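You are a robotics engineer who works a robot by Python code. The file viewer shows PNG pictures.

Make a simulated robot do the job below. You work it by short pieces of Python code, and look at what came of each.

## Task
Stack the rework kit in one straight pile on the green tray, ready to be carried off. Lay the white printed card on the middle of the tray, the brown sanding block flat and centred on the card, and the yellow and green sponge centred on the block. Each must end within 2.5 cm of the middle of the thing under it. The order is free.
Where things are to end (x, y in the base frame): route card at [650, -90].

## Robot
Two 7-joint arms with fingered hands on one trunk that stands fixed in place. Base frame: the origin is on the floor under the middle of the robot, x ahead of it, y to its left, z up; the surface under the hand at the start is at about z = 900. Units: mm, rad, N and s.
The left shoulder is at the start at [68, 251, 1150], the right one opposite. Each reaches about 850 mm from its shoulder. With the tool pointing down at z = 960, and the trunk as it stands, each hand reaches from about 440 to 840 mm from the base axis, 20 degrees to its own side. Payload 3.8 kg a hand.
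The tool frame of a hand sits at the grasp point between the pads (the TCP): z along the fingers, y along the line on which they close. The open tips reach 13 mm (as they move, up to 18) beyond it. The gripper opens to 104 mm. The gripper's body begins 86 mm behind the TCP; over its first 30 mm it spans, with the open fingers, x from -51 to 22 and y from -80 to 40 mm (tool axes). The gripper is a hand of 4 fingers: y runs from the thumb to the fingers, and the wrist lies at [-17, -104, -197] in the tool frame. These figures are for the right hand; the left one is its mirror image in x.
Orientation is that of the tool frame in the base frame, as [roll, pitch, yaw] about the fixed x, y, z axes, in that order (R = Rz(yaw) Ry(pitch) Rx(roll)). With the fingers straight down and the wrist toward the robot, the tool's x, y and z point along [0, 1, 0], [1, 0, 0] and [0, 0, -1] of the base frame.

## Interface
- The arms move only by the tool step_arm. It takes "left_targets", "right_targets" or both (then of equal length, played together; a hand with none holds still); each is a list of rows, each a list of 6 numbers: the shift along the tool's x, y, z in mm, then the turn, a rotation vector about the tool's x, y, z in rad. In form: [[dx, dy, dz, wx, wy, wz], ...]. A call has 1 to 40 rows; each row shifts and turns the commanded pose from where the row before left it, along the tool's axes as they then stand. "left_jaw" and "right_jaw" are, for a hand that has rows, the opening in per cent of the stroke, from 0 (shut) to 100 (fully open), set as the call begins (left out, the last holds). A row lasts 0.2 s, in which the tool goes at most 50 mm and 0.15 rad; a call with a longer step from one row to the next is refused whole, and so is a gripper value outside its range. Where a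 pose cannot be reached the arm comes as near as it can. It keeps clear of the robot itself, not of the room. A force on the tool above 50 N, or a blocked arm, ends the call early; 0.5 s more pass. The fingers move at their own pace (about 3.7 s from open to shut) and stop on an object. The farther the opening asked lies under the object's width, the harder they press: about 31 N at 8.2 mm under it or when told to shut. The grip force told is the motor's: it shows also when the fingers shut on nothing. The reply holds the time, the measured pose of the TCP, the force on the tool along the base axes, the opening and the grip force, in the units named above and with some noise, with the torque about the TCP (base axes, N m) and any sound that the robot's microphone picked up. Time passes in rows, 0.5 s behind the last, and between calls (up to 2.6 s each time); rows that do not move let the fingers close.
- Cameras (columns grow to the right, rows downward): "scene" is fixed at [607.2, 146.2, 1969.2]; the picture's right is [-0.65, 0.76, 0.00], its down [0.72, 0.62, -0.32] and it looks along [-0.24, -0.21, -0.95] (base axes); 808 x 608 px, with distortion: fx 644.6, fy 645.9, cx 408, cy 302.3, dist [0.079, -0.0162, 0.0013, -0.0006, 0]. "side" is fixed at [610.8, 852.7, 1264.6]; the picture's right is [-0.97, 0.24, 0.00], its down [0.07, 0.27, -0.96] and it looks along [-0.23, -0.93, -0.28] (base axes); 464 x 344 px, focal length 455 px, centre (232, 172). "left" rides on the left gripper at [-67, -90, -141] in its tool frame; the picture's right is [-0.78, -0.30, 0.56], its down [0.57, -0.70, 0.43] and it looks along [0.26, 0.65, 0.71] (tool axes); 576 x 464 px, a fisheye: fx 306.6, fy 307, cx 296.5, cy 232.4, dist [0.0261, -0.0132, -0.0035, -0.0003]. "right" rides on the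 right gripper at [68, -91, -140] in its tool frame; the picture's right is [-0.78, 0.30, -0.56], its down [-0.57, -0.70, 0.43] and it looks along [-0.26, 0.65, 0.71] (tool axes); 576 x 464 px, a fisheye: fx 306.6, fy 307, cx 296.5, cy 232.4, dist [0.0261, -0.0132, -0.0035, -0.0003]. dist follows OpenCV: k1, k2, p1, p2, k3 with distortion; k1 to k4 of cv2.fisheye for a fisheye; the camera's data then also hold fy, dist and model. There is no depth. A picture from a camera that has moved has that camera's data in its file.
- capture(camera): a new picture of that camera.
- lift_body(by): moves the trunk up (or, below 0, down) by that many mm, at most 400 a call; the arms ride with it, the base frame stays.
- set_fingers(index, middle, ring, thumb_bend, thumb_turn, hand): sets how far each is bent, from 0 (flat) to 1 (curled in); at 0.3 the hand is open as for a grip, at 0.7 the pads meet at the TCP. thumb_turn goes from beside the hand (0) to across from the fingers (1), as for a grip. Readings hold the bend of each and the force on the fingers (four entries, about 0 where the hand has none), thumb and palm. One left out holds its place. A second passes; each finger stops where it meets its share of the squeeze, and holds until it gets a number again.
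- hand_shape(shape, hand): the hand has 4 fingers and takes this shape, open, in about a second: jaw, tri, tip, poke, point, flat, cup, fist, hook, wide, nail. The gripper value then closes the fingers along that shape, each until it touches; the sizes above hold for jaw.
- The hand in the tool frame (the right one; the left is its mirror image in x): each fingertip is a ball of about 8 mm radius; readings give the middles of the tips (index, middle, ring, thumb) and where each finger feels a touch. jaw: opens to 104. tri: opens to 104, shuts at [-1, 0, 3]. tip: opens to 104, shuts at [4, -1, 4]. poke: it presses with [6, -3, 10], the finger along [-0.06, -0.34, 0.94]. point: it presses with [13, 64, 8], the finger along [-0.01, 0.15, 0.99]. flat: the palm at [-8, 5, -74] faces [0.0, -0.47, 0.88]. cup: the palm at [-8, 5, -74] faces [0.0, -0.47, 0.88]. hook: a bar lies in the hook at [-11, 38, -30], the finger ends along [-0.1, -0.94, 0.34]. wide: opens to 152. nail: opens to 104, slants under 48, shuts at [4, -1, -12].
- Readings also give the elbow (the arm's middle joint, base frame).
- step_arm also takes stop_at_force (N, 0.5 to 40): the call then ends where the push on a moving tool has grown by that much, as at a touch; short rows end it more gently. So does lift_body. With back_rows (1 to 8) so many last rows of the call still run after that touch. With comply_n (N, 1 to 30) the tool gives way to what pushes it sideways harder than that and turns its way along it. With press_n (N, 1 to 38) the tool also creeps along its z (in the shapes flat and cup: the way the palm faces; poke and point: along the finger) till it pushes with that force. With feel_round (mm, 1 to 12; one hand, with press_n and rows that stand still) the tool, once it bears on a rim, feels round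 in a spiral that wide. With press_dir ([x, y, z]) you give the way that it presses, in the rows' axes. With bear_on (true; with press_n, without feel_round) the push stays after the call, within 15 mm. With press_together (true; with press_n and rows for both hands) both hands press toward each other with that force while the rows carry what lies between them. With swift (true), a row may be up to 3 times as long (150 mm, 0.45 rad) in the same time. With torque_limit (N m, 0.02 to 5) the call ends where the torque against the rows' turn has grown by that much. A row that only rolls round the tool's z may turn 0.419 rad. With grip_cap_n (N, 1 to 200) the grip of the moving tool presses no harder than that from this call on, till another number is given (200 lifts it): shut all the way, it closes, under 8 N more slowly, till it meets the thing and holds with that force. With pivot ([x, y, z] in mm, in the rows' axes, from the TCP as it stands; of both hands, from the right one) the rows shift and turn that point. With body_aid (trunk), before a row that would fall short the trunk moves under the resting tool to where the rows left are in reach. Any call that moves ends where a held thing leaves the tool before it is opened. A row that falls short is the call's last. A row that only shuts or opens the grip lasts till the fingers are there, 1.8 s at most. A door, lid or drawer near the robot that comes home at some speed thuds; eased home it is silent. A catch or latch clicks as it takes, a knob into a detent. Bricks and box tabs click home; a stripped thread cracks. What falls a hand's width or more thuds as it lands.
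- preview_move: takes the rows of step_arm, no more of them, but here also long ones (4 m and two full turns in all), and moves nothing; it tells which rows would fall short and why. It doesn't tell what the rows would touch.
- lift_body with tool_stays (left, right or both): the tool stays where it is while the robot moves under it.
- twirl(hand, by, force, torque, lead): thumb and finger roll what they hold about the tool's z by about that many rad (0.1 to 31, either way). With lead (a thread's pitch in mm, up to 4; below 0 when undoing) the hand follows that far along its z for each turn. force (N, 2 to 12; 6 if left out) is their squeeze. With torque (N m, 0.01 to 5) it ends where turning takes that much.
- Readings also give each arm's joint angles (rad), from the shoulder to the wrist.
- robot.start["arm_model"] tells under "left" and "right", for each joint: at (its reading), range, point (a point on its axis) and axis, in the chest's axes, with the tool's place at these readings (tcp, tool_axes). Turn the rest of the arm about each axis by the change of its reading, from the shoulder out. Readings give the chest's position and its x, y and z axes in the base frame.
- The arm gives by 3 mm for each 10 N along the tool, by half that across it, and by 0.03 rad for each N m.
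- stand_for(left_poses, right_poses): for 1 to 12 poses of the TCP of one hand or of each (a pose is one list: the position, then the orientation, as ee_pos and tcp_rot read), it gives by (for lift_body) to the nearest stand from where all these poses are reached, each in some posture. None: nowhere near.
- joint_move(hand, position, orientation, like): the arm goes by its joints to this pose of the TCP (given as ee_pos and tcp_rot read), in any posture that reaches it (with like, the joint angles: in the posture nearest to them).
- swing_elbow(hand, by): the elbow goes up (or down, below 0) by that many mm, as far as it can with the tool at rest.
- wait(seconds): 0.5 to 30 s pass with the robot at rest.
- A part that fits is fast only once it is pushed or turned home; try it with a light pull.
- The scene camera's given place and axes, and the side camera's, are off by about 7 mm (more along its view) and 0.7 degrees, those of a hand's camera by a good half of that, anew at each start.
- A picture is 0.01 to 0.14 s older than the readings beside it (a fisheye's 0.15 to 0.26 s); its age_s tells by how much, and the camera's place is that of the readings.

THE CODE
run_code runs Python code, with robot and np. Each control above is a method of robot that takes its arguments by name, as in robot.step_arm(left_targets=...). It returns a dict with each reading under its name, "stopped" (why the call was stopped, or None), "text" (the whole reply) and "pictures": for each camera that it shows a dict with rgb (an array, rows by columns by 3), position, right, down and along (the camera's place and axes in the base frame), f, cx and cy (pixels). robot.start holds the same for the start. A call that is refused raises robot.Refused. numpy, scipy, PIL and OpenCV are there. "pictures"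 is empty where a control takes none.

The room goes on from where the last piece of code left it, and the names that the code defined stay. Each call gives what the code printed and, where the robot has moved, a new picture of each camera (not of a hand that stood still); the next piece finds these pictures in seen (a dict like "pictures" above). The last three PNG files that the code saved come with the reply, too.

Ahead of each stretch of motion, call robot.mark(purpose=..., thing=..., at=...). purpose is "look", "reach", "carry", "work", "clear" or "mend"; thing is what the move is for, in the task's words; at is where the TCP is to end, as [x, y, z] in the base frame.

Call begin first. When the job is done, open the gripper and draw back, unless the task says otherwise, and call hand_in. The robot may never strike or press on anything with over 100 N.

Request:
begin()

```text
The code runs in /workdir/runs/start0.
clock: 0.0
left_ee_pos: [585.1, 9.4, 1197.1]
left_tcp_rot: [-3.14, -0.002, 1.573]
left_ft_force: [-0.6, 0.3, -0.2]
left_ft_torque: [-0.02, 0.01, 0.04]
left_opening: 103.7
left_finger_force: 0.0
left_shape: jaw
left_bend: [0.3, 0.3, 0.3, 0.3, 0.98]
left_finger forces: [0.0, 0.0, 0.0, 0.0, 0.0, 0.0]
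left_fingertips: [[-12.9, 59.2, 3.3], [11.3, 60.3, 4.6], [35.3, 59.8, -0.6], [0.4, -60.1, 0.3]]
left_joint angles: [1.773, -0.002, -0.798, 1.319, 0.73, -2.019, 0.878]
left_elbow: [389.6, 229.8, 1195.2]
right_ee_pos: [461.6, -356.9, 1197.6]
right_tcp_rot: [-3.139, -0.001, 1.572]
right_ft_force: [0.0, 0.5, -0.1]
right_ft_torque: [-0.03, -0.02, 0.03]
right_opening: 103.7
right_finger_force: 0.0
right_shape: jaw
right_bend: [0.3, 0.3, 0.3, 0.3, 0.98]
right_finger forces: [0.0, 0.0, 0.1, 0.1, 0.0, 0.0]
right_fingertips: [[11.8, 58.7, 3.1], [-10.9, 60.0, 4.3], [-34.9, 58.8, 0.4], [0.3, -60.6, 0.0]]
right_joint angles: [1.63, 1.047, -0.571, 1.955, -1.773, 2.011, -2.454]
right_elbow: [244.3, -523.1, 1162.5]
trunk travel left (down, up): [-302.0, 454.0]
chest position: [53.3, -1.6, 1150.5]
chest axes: [[0.9914, 0.0006, -0.131], [-0.0004, 1.0, 0.0013], [0.131, -0.0012, 0.9914]]
at 0 s; pictures: scene, right, left, side
```

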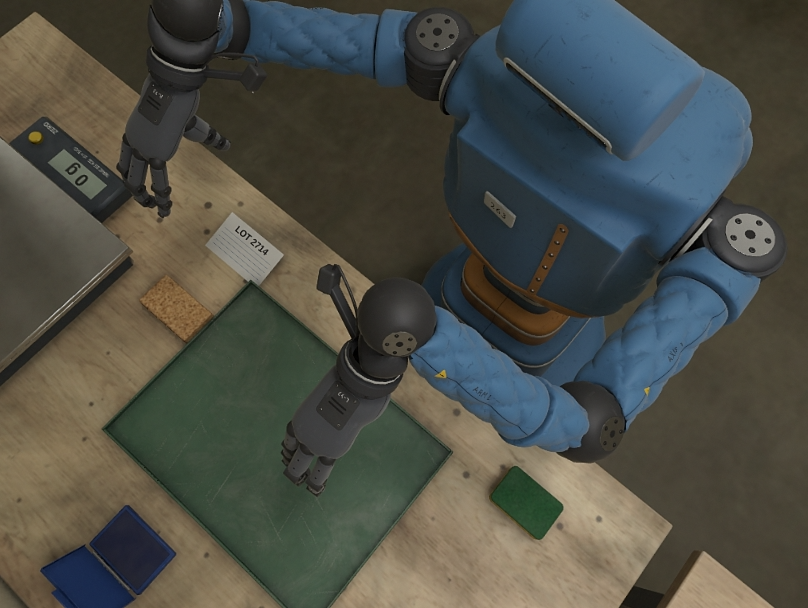

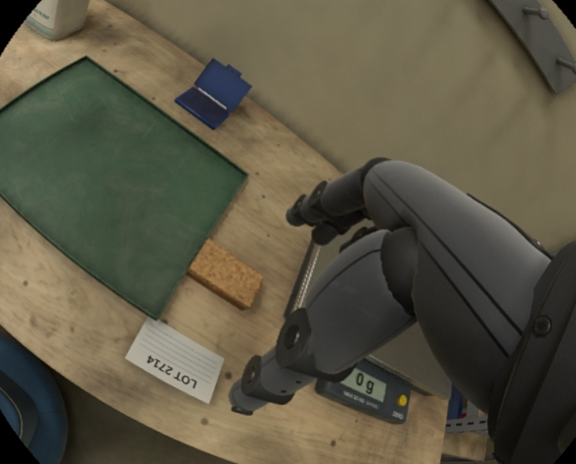

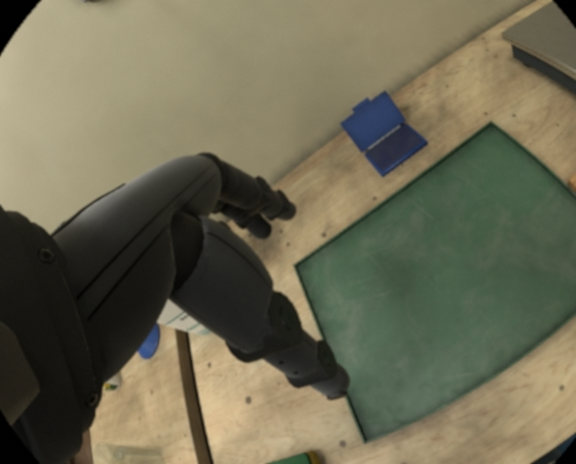

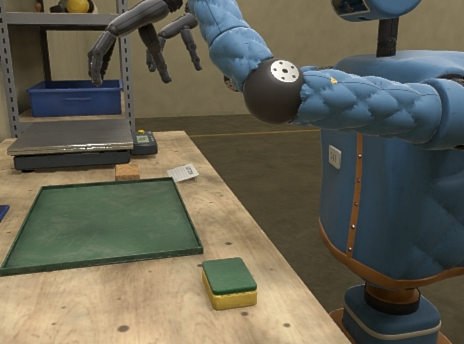

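```python
import cv2, json
from PIL import Image
print(robot.start.keys())
P=robot.start['pictures']
for k,v in P.items():
    print(k,{a:(b if a!='rgb' else b.shape) for a,b in v.items()})
print(robot.start['arm_model'])
def crop(pic,x0,y0,x1,y1,s,name):
    im=Image.fromarray(pic['rgb'] if isinstance(pic,dict) else pic).crop((x0,y0,x1,y1)).resize(((x1-x0)*s,(y1-y0)*s),Image.BICUBIC); im.save(name)
crop(P['scene'],120,190,320,360,5,'a.png')
crop(P['side'],90,140,230,210,7,'b.png')
crop(P['right'],110,220,290,420,5,'c.png')
```

```text
dict_keys(['stopped', 'text', 'clock', 'left_ee_pos', 'left_tcp_rot', 'left_ft_force', 'left_ft_torque', 'left_opening', 'left_finger_force', 'left_shape', 'left_bend', 'left_finger forces', 'left_fingertips', 'left_joint angles', 'left_elbow', 'right_ee_pos', 'right_tcp_rot', 'right_ft_force', 'right_ft_torque', 'right_opening', 'right_finger_force', 'right_shape', 'right_bend', 'right_finger forces', 'right_fingertips', 'right_joint angles', 'right_elbow', 'trunk travel left (down, up)', 'chest position', 'chest axes', 'pictures', 'arm_model'])
scene {'position': array([ 607.2,  146.2, 1969.2]), 'right': array([-0.6503,  0.7597,  0.    ]), 'down': array([ 0.7203,  0.6165, -0.3179]), 'along': array([-0.2415, -0.2067, -0.9481]), 'f': 644.6, 'cx': 408.0, 'cy': 302.3, 'fy': 645.9, 'dist': array([ 0.079 , -0.0162,  0.0013, -0.0006,  0.    ]), 'model': 'radial', 'age_s': 0.029, 'rgb': (608, 808, 3)}
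right {'position': array([ 372.1, -288.6, 1338.8]), 'right': array([ 0.2983, -0.7759,  0.5559]), 'down': array([-0.7008, -0.5735, -0.4244]), 'along': array([ 0.6481, -0.2629, -0.7147]), 'f': 306.6, 'cx': 296.5, 'cy': 232.4, 'fy': 307.0, 'dist': array([ 0.0261, -0.0132, -0.0035, -0.0003]), 'model': 'fisheye', 'age_s': 0.188, 'rgb': (464, 576, 3)}
left {'position': array([ 494.5,  -56.2, 1339. ]), 'right': array([-0.2959, -0.7756, -0.5576]), 'down': array([-0.7025,  0.5723, -0.4232]), 'along': array([ 0.6473,  0.2665, -0.7141]), 'f': 306.6, 'cx': 296.5, 'cy': 232.4, 'fy': 307.0, 'dist': array([ 0.0261, -0.0132, -0.0035, -0.0003]), 'model': 'fisheye', 'age_s': 0.247, 'rgb': (464, 576, 3)}
side {'position': array([ 610.8,  852.7, 1264.6]), 'right': array([-0.9712,  0.2382,  0.    ]), 'down': array([ 0.0657,  0.2678, -0.9612]), 'along': array([-0.229 , -0.9336, -0.2757]), 'f': 454.7, 'cx': 232.0, 'cy': 172.0, 'age_s': 0.044, 'rgb': (344, 464, 3)}
{'left': {'at': [1.77273, -0.0014, -0.79692, 1.31947, 0.72885, -2.0197, 0.87825], 'range': [[-1.15192, 2.96706], [-0.40143, 2.56563], [-2.56563, 2.56563], [0.03491, 2.51327], [-2.86234, 2.86234], [-2.00713, 2.00713], [-3.00197, 3.00197]], 'point': [[15.5, 183.1, 0.2], [15.5, 252.1, 0.2], [110.2, 252.0, 19.9], [326.9, 230.6, 86.3], [365.9, 169.9, 155.1], [386.9, 29.8, 299.7], [425.6, 29.8, 260.6]], 'axis': [[-0.0002, -1.0, 0.0013], [-0.2044, 0.0013, 0.9789], [-0.9789, 0.0013, -0.2044], [0.1451, -0.6998, -0.6994], [-0.1041, 0.6922, -0.7142], [-0.547, -0.6395, -0.5401], [-0.7032, 0.001, 0.711]], 'slides': [False, False, False, False, False, False, False], 'tcp': [516.7, 12.8, 118.9], 'tool_axes': [[-0.0002, 1.0, -0.0016], [0.991, 0.0005, 0.1337], [0.1337, -0.0016, -0.991]]}, 'right': {'at': [1.62996, 1.04737, -0.57037, 1.9539, -1.77378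, 2.01114, -2.45463], 'range': [[-1.15192, 2.96706], [-0.40143, 2.56563], [-2.56563, 2.56563], [0.03491, 2.51327], [-2.86234, 2.86234], [-2.00713, 2.00713], [-3.00197, 3.00197]], 'point': [[15.5, -180.1, 0.7], [15.4, -249.2, 0.8], [63.7, -332.9, 3.9], [188.5, -520.4, 37.0], [225.5, -486.4, 123.1], [265.5, -370.0, 283.8], [304.1, -370.1, 244.7]], 'axis': [[-0.0002, -1.0, 0.0013], [0.063, -0.0013, -0.998], [0.4987, -0.8662, 0.0326], [-0.7616, -0.4199, 0.4936], [0.1974, 0.5751, 0.7939], [-0.4511, 0.7723, -0.4473], [0.7032, -0.0011, -0.711]], 'slides': [False, False, False, False, False, False, False], 'tcp': [395.3, -353.5, 102.9], 'tool_axes': [[-0.0003, 1.0, -0.0018], [0.991, 0.0005, 0.1337], [0.1337, -0.0017, -0.991]]}}
at 0 s; pictures: a.png, b.png, c.png
```

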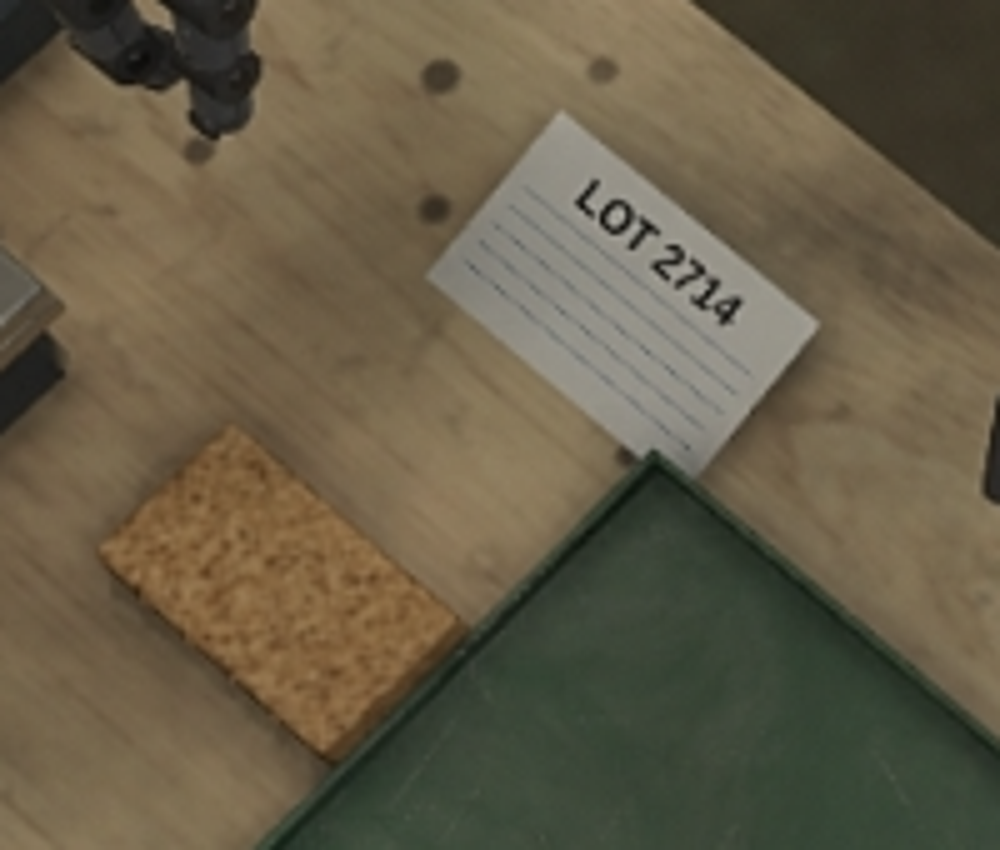

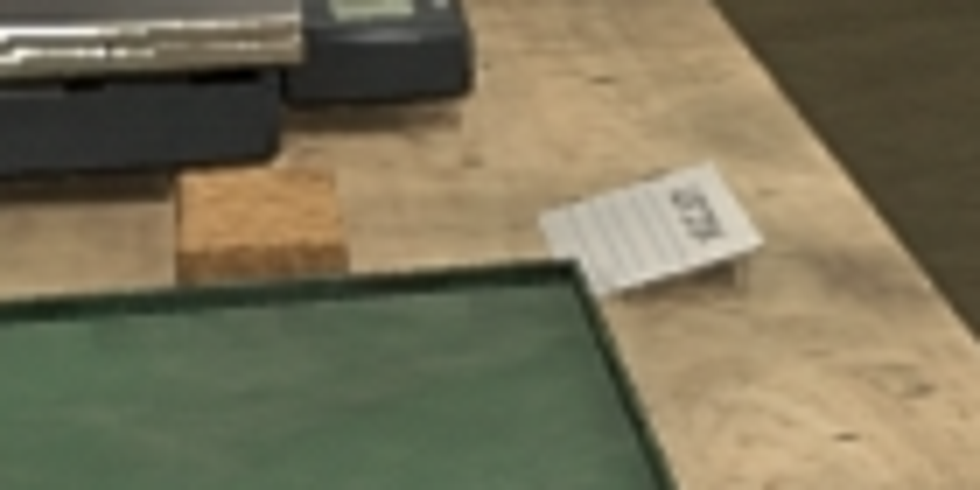

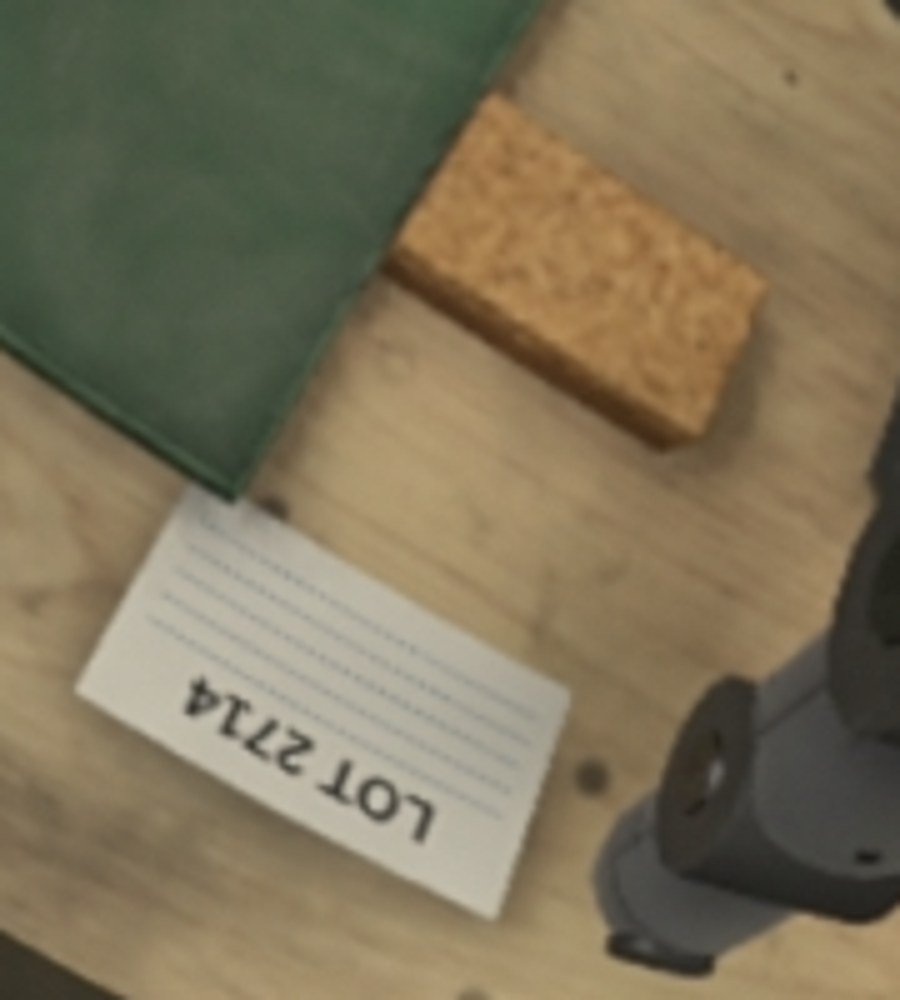

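```python
from scipy.spatial.transform import Rotation as Rot
np.set_printoptions(precision=1,suppress=True)
def KD(p):
    K=np.array([[p['f'],0,p['cx']],[0,p.get('fy',p['f']),p['cy']],[0,0,1.]])
    return K,np.array(p.get('dist',np.zeros(5)),float)
def Rc(p): return np.array([p['right'],p['down'],p['along']],float)
def ray(p,uv):
    K,D=KD(p); a=np.array(uv,float).reshape(1,1,2)
    n=(cv2.fisheye.undistortPoints(a,K,D) if p.get('model')=='fisheye' else cv2.undistortPoints(a,K,D)).ravel()
    d=Rc(p).T@np.array([n[0],n[1],1]); return np.array(p['position'],float),d/np.linalg.norm(d)
def proj(p,X):
    K,D=KD(p); X=np.atleast_2d(np.array(X,float)); c=(X-p['position'])@Rc(p).T
    if p.get('model')=='fisheye': u,_=cv2.fisheye.projectPoints(c.reshape(-1,1,3),np.zeros(3),np.zeros(3),K,D)
    else: u,_=cv2.projectPoints(c.reshape(-1,1,3),np.zeros(3),np.zeros(3),K,D)
    return u.reshape(-1,2)
def onz(p,uv,z):
    o,d=ray(p,uv); return o+d*(z-o[2])/d[2]
def tri(obs):
    A=np.zeros((3,3));b=np.zeros(3);rs=[ray(p,uv) for p,uv in obs]
    for o,d in rs:
        M=np.eye(3)-np.outer(d,d);A+=M;b+=M@o
    X=np.linalg.solve(A,b)
    return X,np.array([np.linalg.norm(np.cross(X-o,d)) for o,d in rs])
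def cs(x,y): return (120+(x+.5)/5-.5,190+(y+.5)/5-.5)
def cd(x,y): return (90+(x+.5)/7-.5,140+(y+.5)/7-.5)
def cr(x,y): return (110+(x+.5)/5-.5,220+(y+.5)/5-.5)
S,D_,R_,L_=P['scene'],P['side'],P['right'],P['left']
pts={'card near right':[(S,cs(561,110)),(D_,cd(712,162)),(R_,cr(497,920))],
'card near left':[(S,cs(820,324)),(D_,cd(765,242)),(R_,cr(76,690))],
'card far right':[(S,cs(426,276)),(D_,cd(538,215)),(R_,cr(571,692))],
'tray near right':[(S,cs(654,451)),(D_,cd(577,260)),(R_,cr(236,503))],
'block near right':[(S,cs(233,424)),(D_,cd(333,168)),(R_,cr(704,434))],
'block far right':[(S,cs(99,548)),(D_,cd(180,174)),(R_,cr(768,285))],
'block far left':[(S,cs(326,756)),(D_,cd(180,250)),(R_,cr(495,90))],
'block near left':[(S,cs(461,622)),(D_,cd(346,240)),(R_,cr(394,242))],
'tray far right':[(S,(102,430)),(D_,(41,186)),(R_,(249,174)),(L_,(492,122))],
'tray near left':[(S,(453,452)),(D_,(204,248)),(L_,(365,443))],
}
for k,v in pts.items(): print(k,*tri(v), onz(*v[0],900))
crop(P['scene'],470,440,590,560,7,'a.png')
crop(P['side'],180,235,280,325,9,'b.png')
crop(P['side'],155,150,215,195,16,'c.png')
```

```text
card near right [ 414.9 -427.   923. ] [3.8 4.8 7.2] [ 411.3 -444.   900. ]
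card near left [ 414.3 -300.5  924.6] [3.5 4.7 7.1] [ 410.9 -314.5  900. ]
card far right [ 488.4 -426.1  904.5] [4.4 4.8 7.8] [ 488.7 -433.4  900. ]
tray near right [ 483.9 -313.2  917.5] [4.1 5.6 8.7] [ 483.6 -325.   900. ]
block near right [ 571.6 -422.   930.3] [3.9 3.9 6.7] [ 571.5 -443.   900. ]
block far right [ 630.7 -421.7  930.6] [4.4 5.3 8.4] [ 632.4 -443.5  900. ]
block far left [ 631.5 -312.8  930.8] [3.6 4.1 6.8] [ 633.5 -330.3  900. ]
block near left [ 570.4 -312.5  930.7] [4.2 4.9 8.2] [ 571.1 -330.4  900. ]
tray far right [ 813.7 -310.4  915.9] [3.8 3.4 7.7 1.7] [ 819.4 -320.7  900. ]
tray near left [485.9 131.6 915.6] [3.9 1.5 5.1] [480.9 133.9 900. ]
at 0 s; pictures: a.png, b.png, c.png
```

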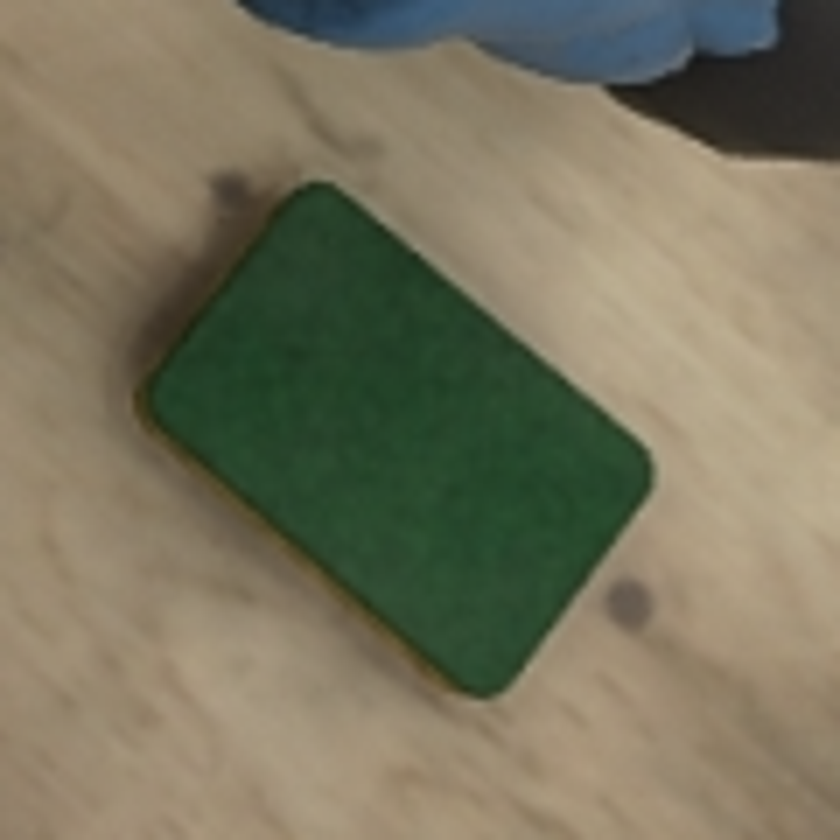

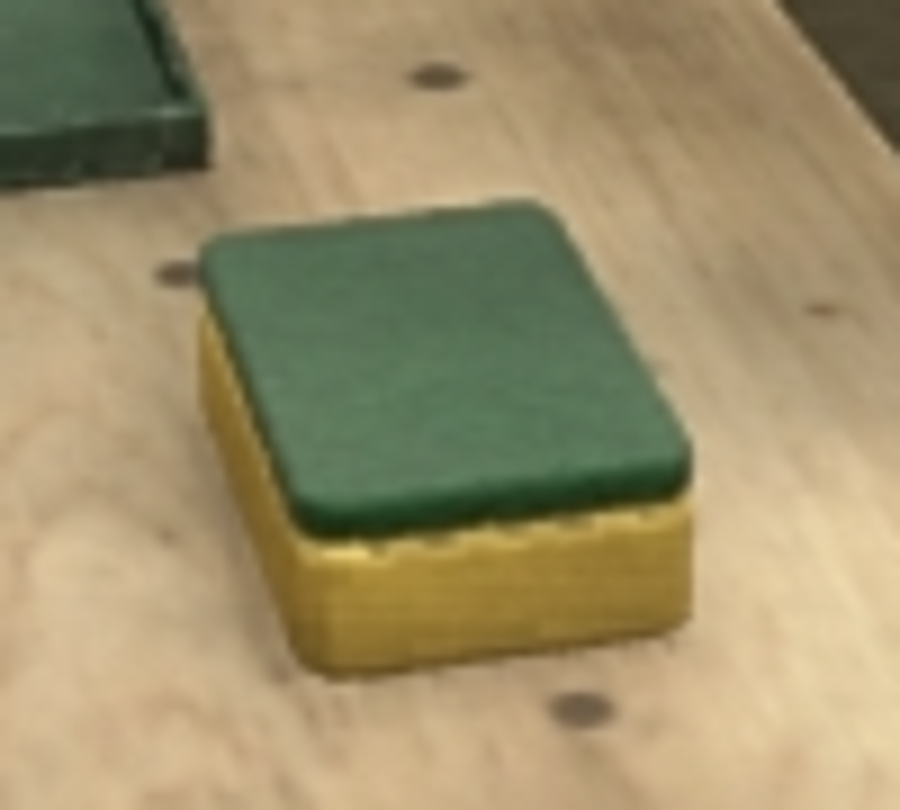

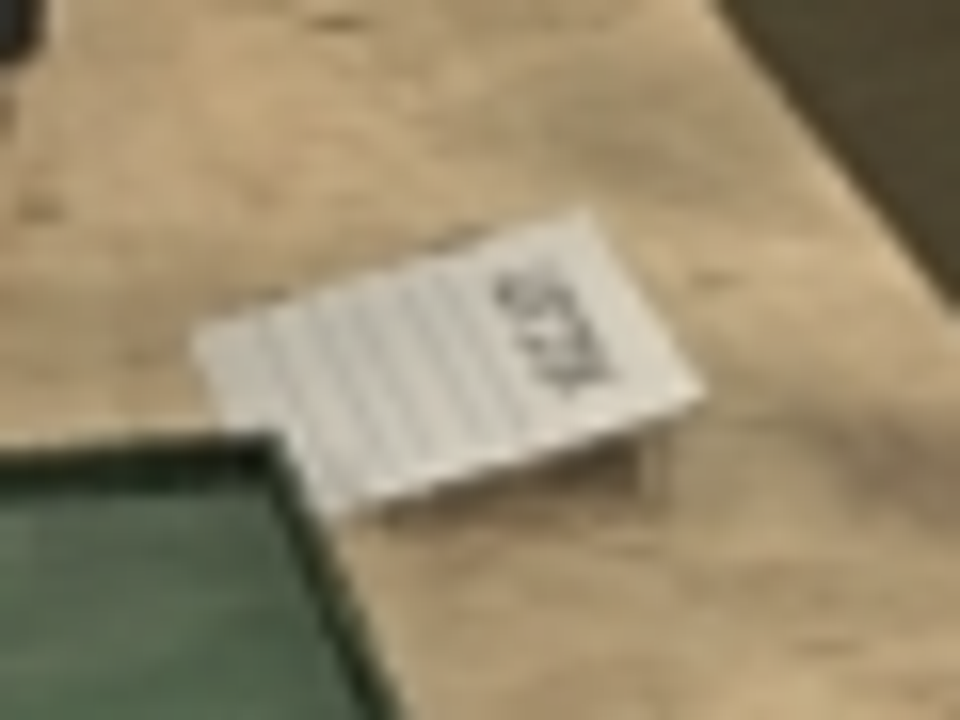

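```python
def avg(cam,n=8):
    ims=[]
    for i in range(n):
        r=robot.capture(camera=cam); p=r['pictures'][cam]; ims.append(p['rgb'].astype(float))
    q=dict(p); q['rgb']=np.clip(np.mean(ims,0),0,255).astype(np.uint8); q['all']=ims
    return q,r
D2,r=avg('side',8); S2,r=avg('scene',8); R2,r=avg('right',8); L2,r=avg('left',4)
print(r['text'])
print([np.std(np.array(q['all']),0).mean() for q in (D2,S2,R2,L2)])
def crop(pic,x0,y0,x1,y1,s,name,g=1.0):
    a=(pic['rgb'] if isinstance(pic,dict) else pic)
    a=(255*(a/255.)**g).astype(np.uint8)
    Image.fromarray(a).crop((x0,y0,x1,y1)).resize((int((x1-x0)*s),int((y1-y0)*s)),Image.LANCZOS).save(name)
crop(D2,155,150,215,195,16,'a.png',0.8)
crop(S2,195,200,300,305,9,'b.png',0.8)
crop(R2,115,290,235,410,8,'c.png',0.8)
```

```text
taken
[np.float64(0.6904193769869954), np.float64(0.6906603507001213), np.float64(2.9176826777414706), np.float64(4.061096365088518)]
at 0 s; pictures: a.png, b.png, c.png
```

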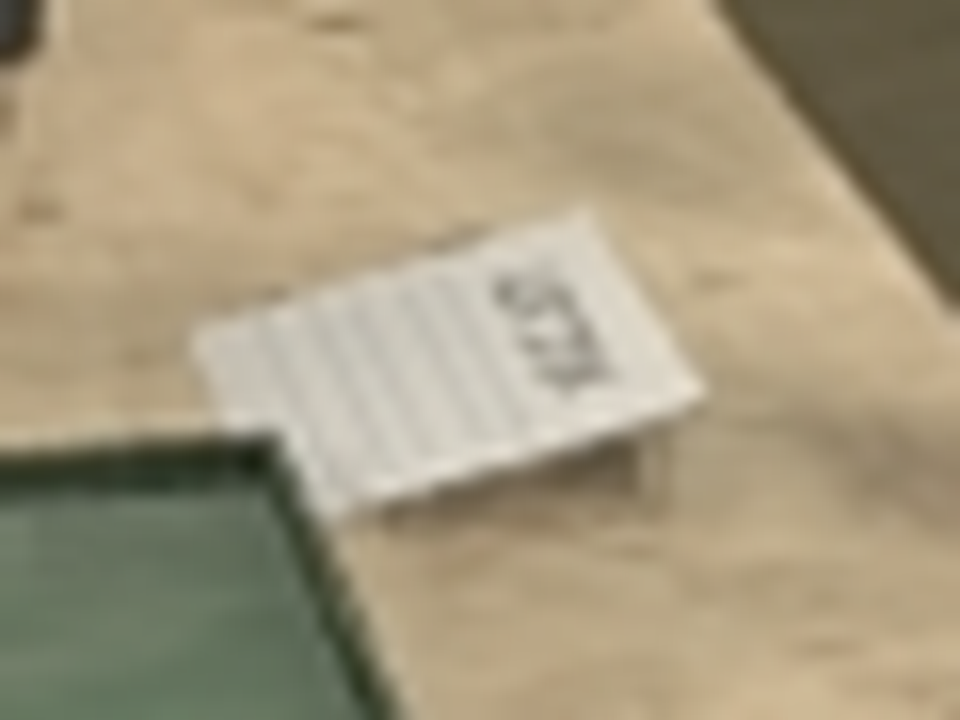

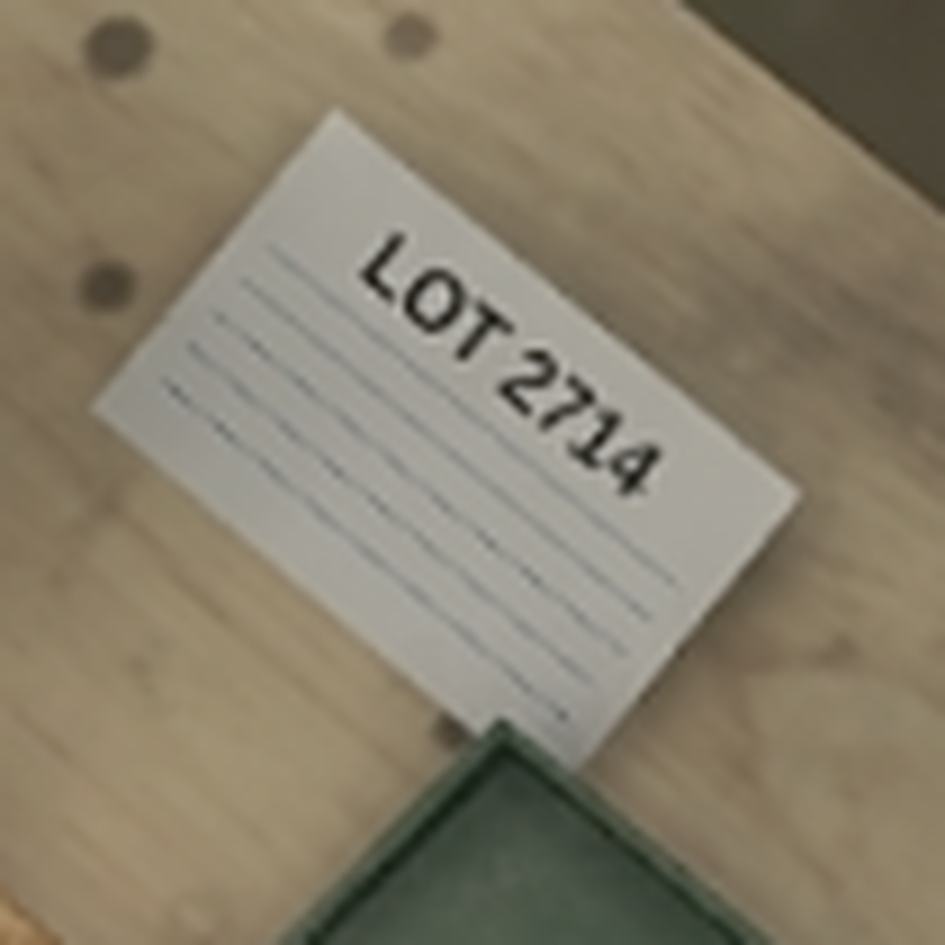

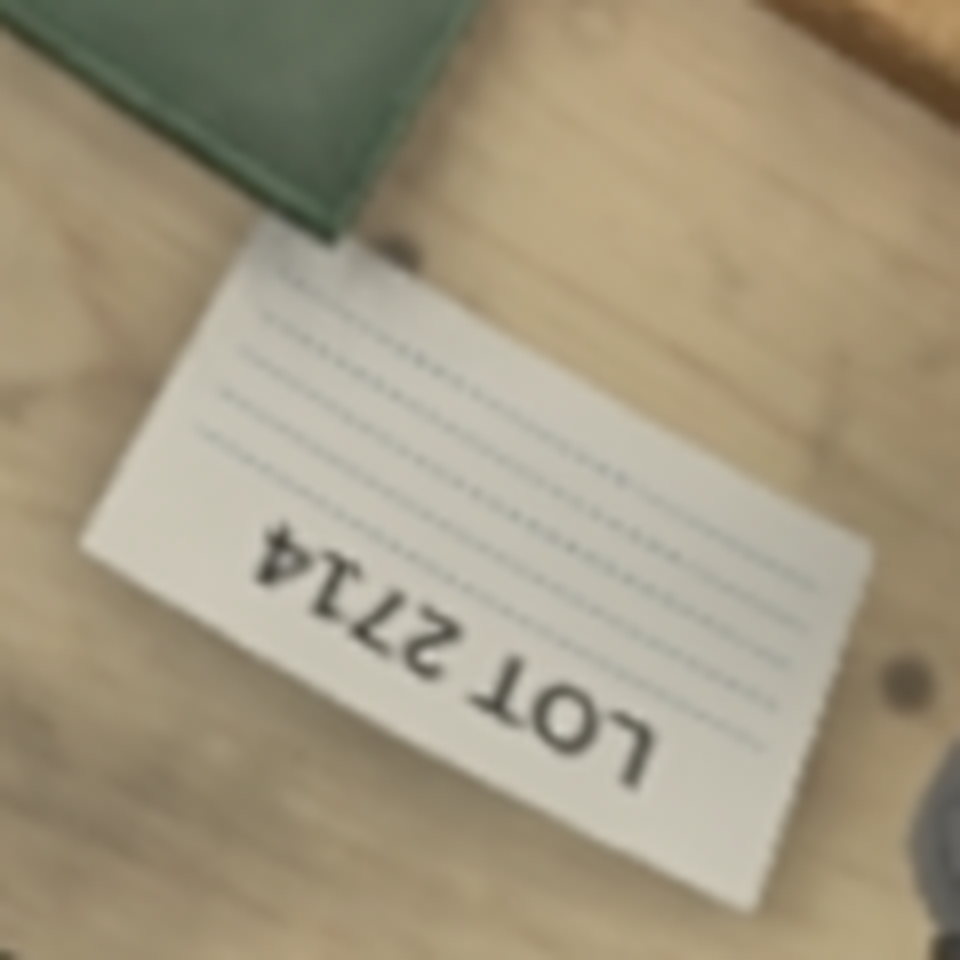

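```python
crop(S2,0,0,808,608,2,'a.png',0.8)
crop(R2,0,0,576,464,2.5,'b.png',0.8)
crop(D2,0,100,464,344,3.5,'c.png',0.8)
```

```text
at 0 s; pictures: a.png, b.png, c.png
```

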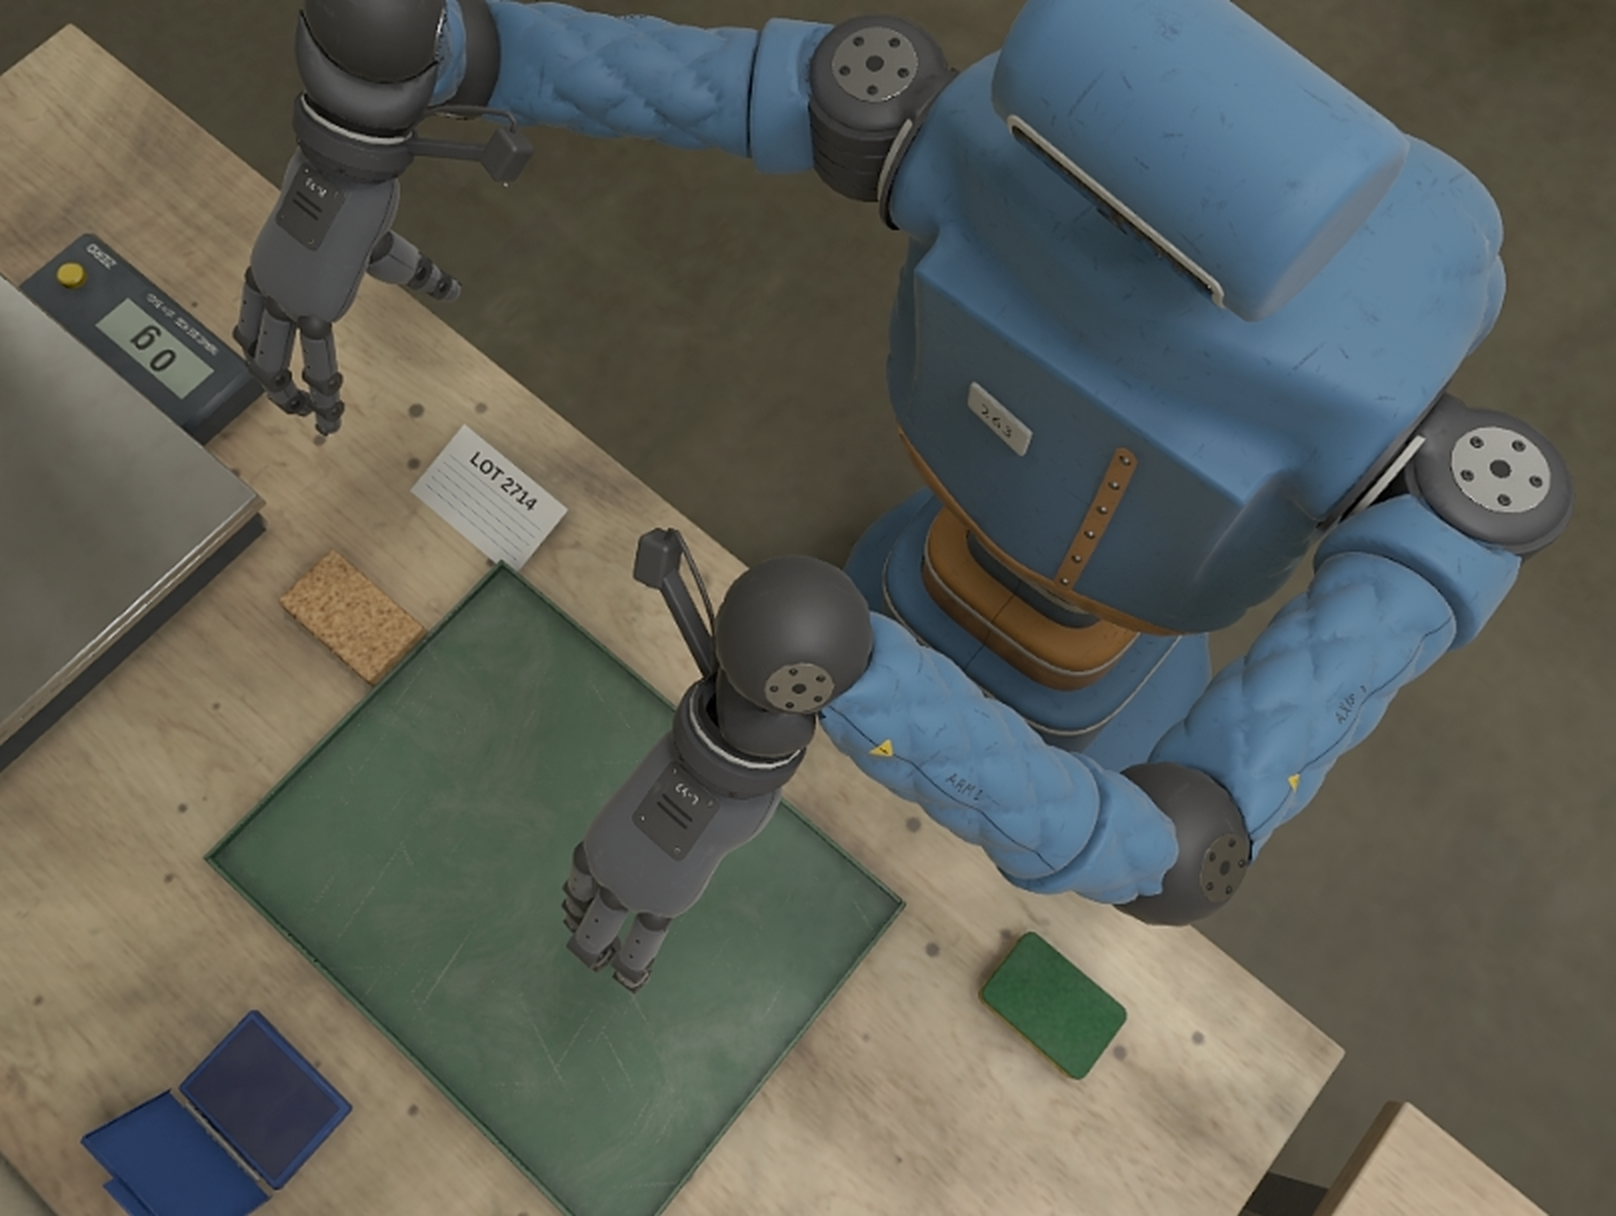

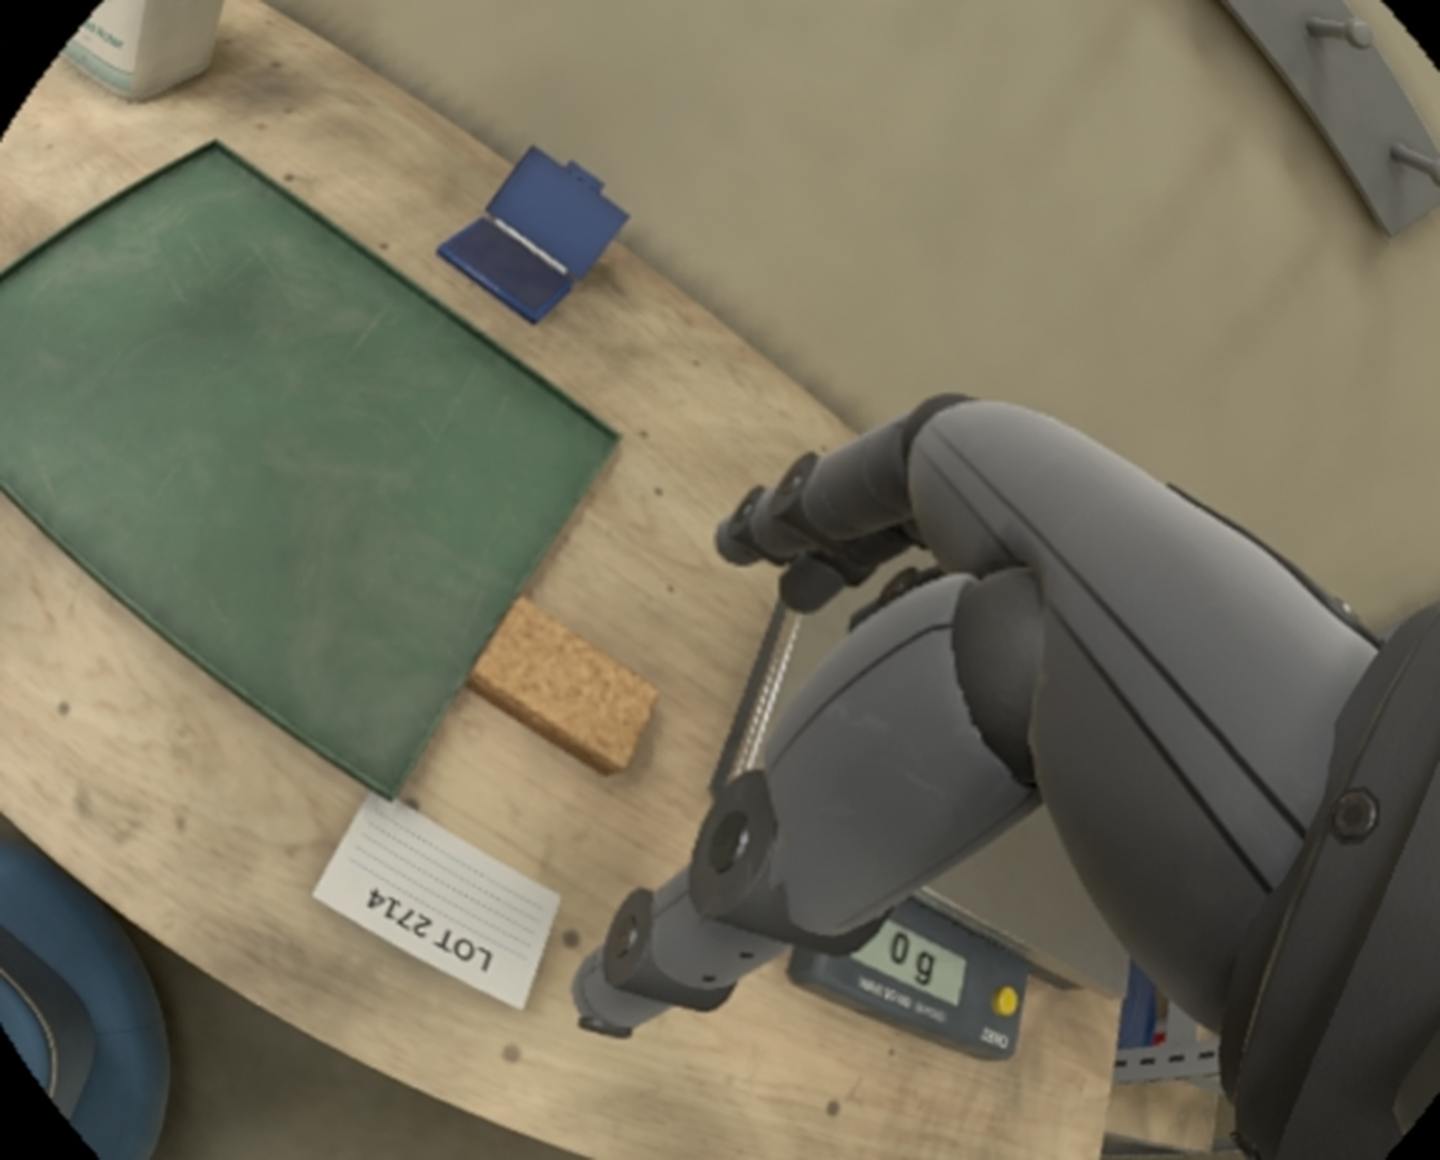

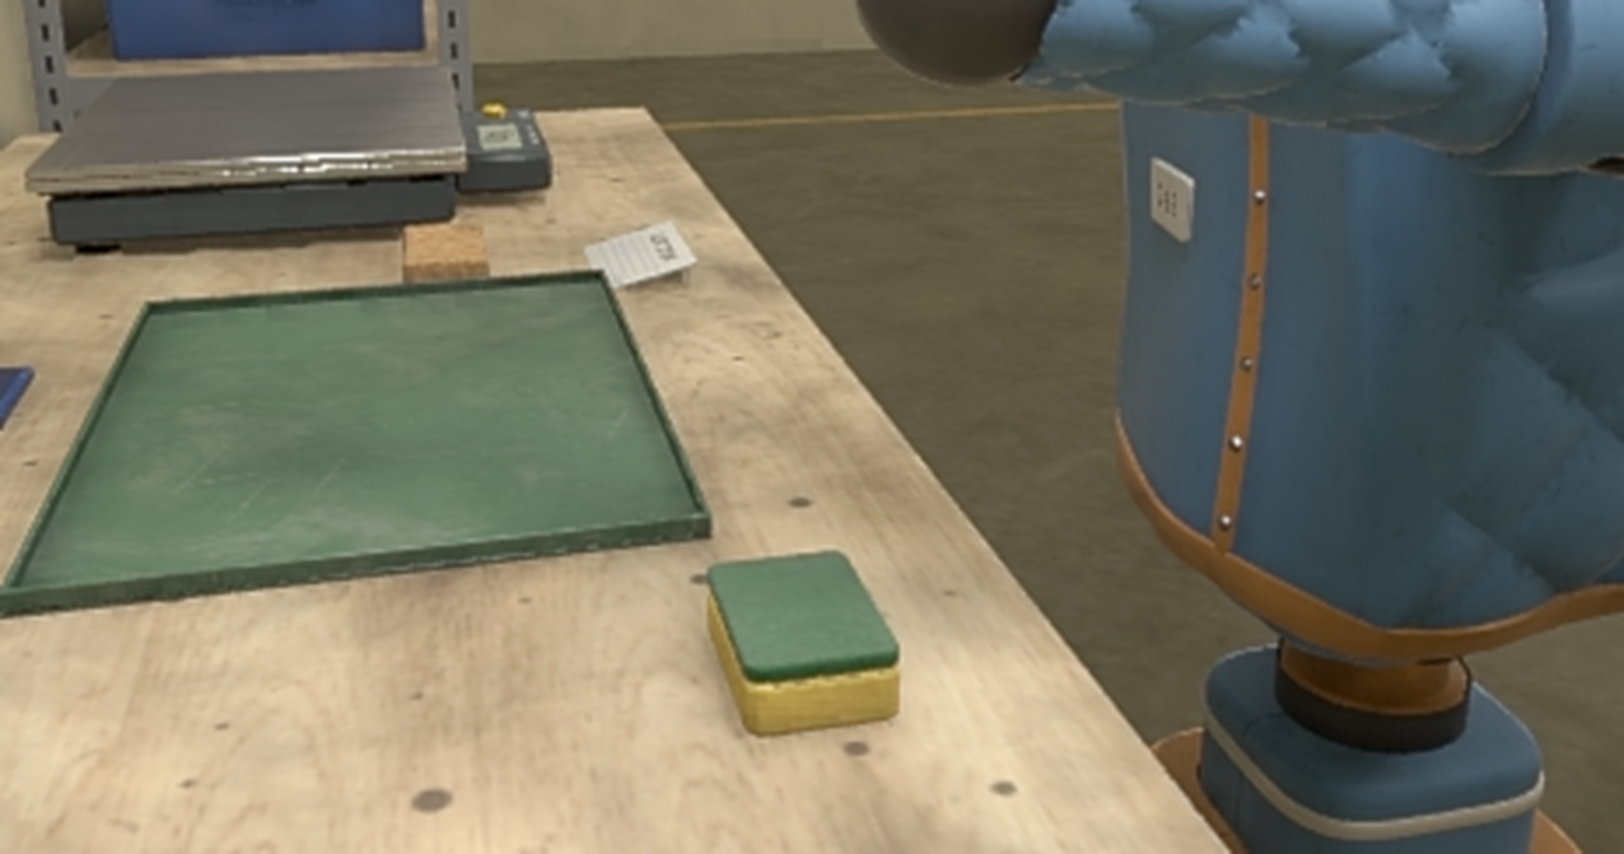

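```python
from scipy.optimize import least_squares
from scipy.ndimage import gaussian_filter, map_coordinates
def knot(p,uv,r=3):
    g=p['rgb'].astype(float).mean(2); d=gaussian_filter(g,1.2)-gaussian_filter(g,4)
    xs=np.arange(uv[0]-r,uv[0]+r,.1); ys=np.arange(uv[1]-r,uv[1]+r,.1); X,Y=np.meshgrid(xs,ys)
    v=map_coordinates(d,[Y,X],order=3); i=np.argmin(v); return (X.flat[i],Y.flat[i])
def un(x0,y0,s): return lambda x,y:(x0+(x+.5)/s-.5,y0+(y+.5)/s-.5)
s2=un(0,0,2); r2=un(0,0,2.5); d2=un(0,100,3.5)
def topview(p,x0,x1,y0,y1,z,s):
    xs=np.arange(x1,x0,-1/s); ys=np.arange(y1,y0,-1/s); Y,X=np.meshgrid(ys,xs)
    uv=proj(p,np.c_[X.ravel(),Y.ravel(),np.full(X.size,z)]).reshape(X.shape+(2,)).astype(np.float32)
    return cv2.remap(p['rgb'],uv[...,0],uv[...,1],cv2.INTER_CUBIC)
Image.fromarray(np.vstack([np.hstack([topview(q,320,1050,-600,500,900,.8) for q in qq]) for qq in ((S2,D2),(L2,R2))])).save('a.png')
crop(L2,176,0,576,464,3,'b.png',0.8)
```

```text
at 0 s; pictures: a.png, b.png
```

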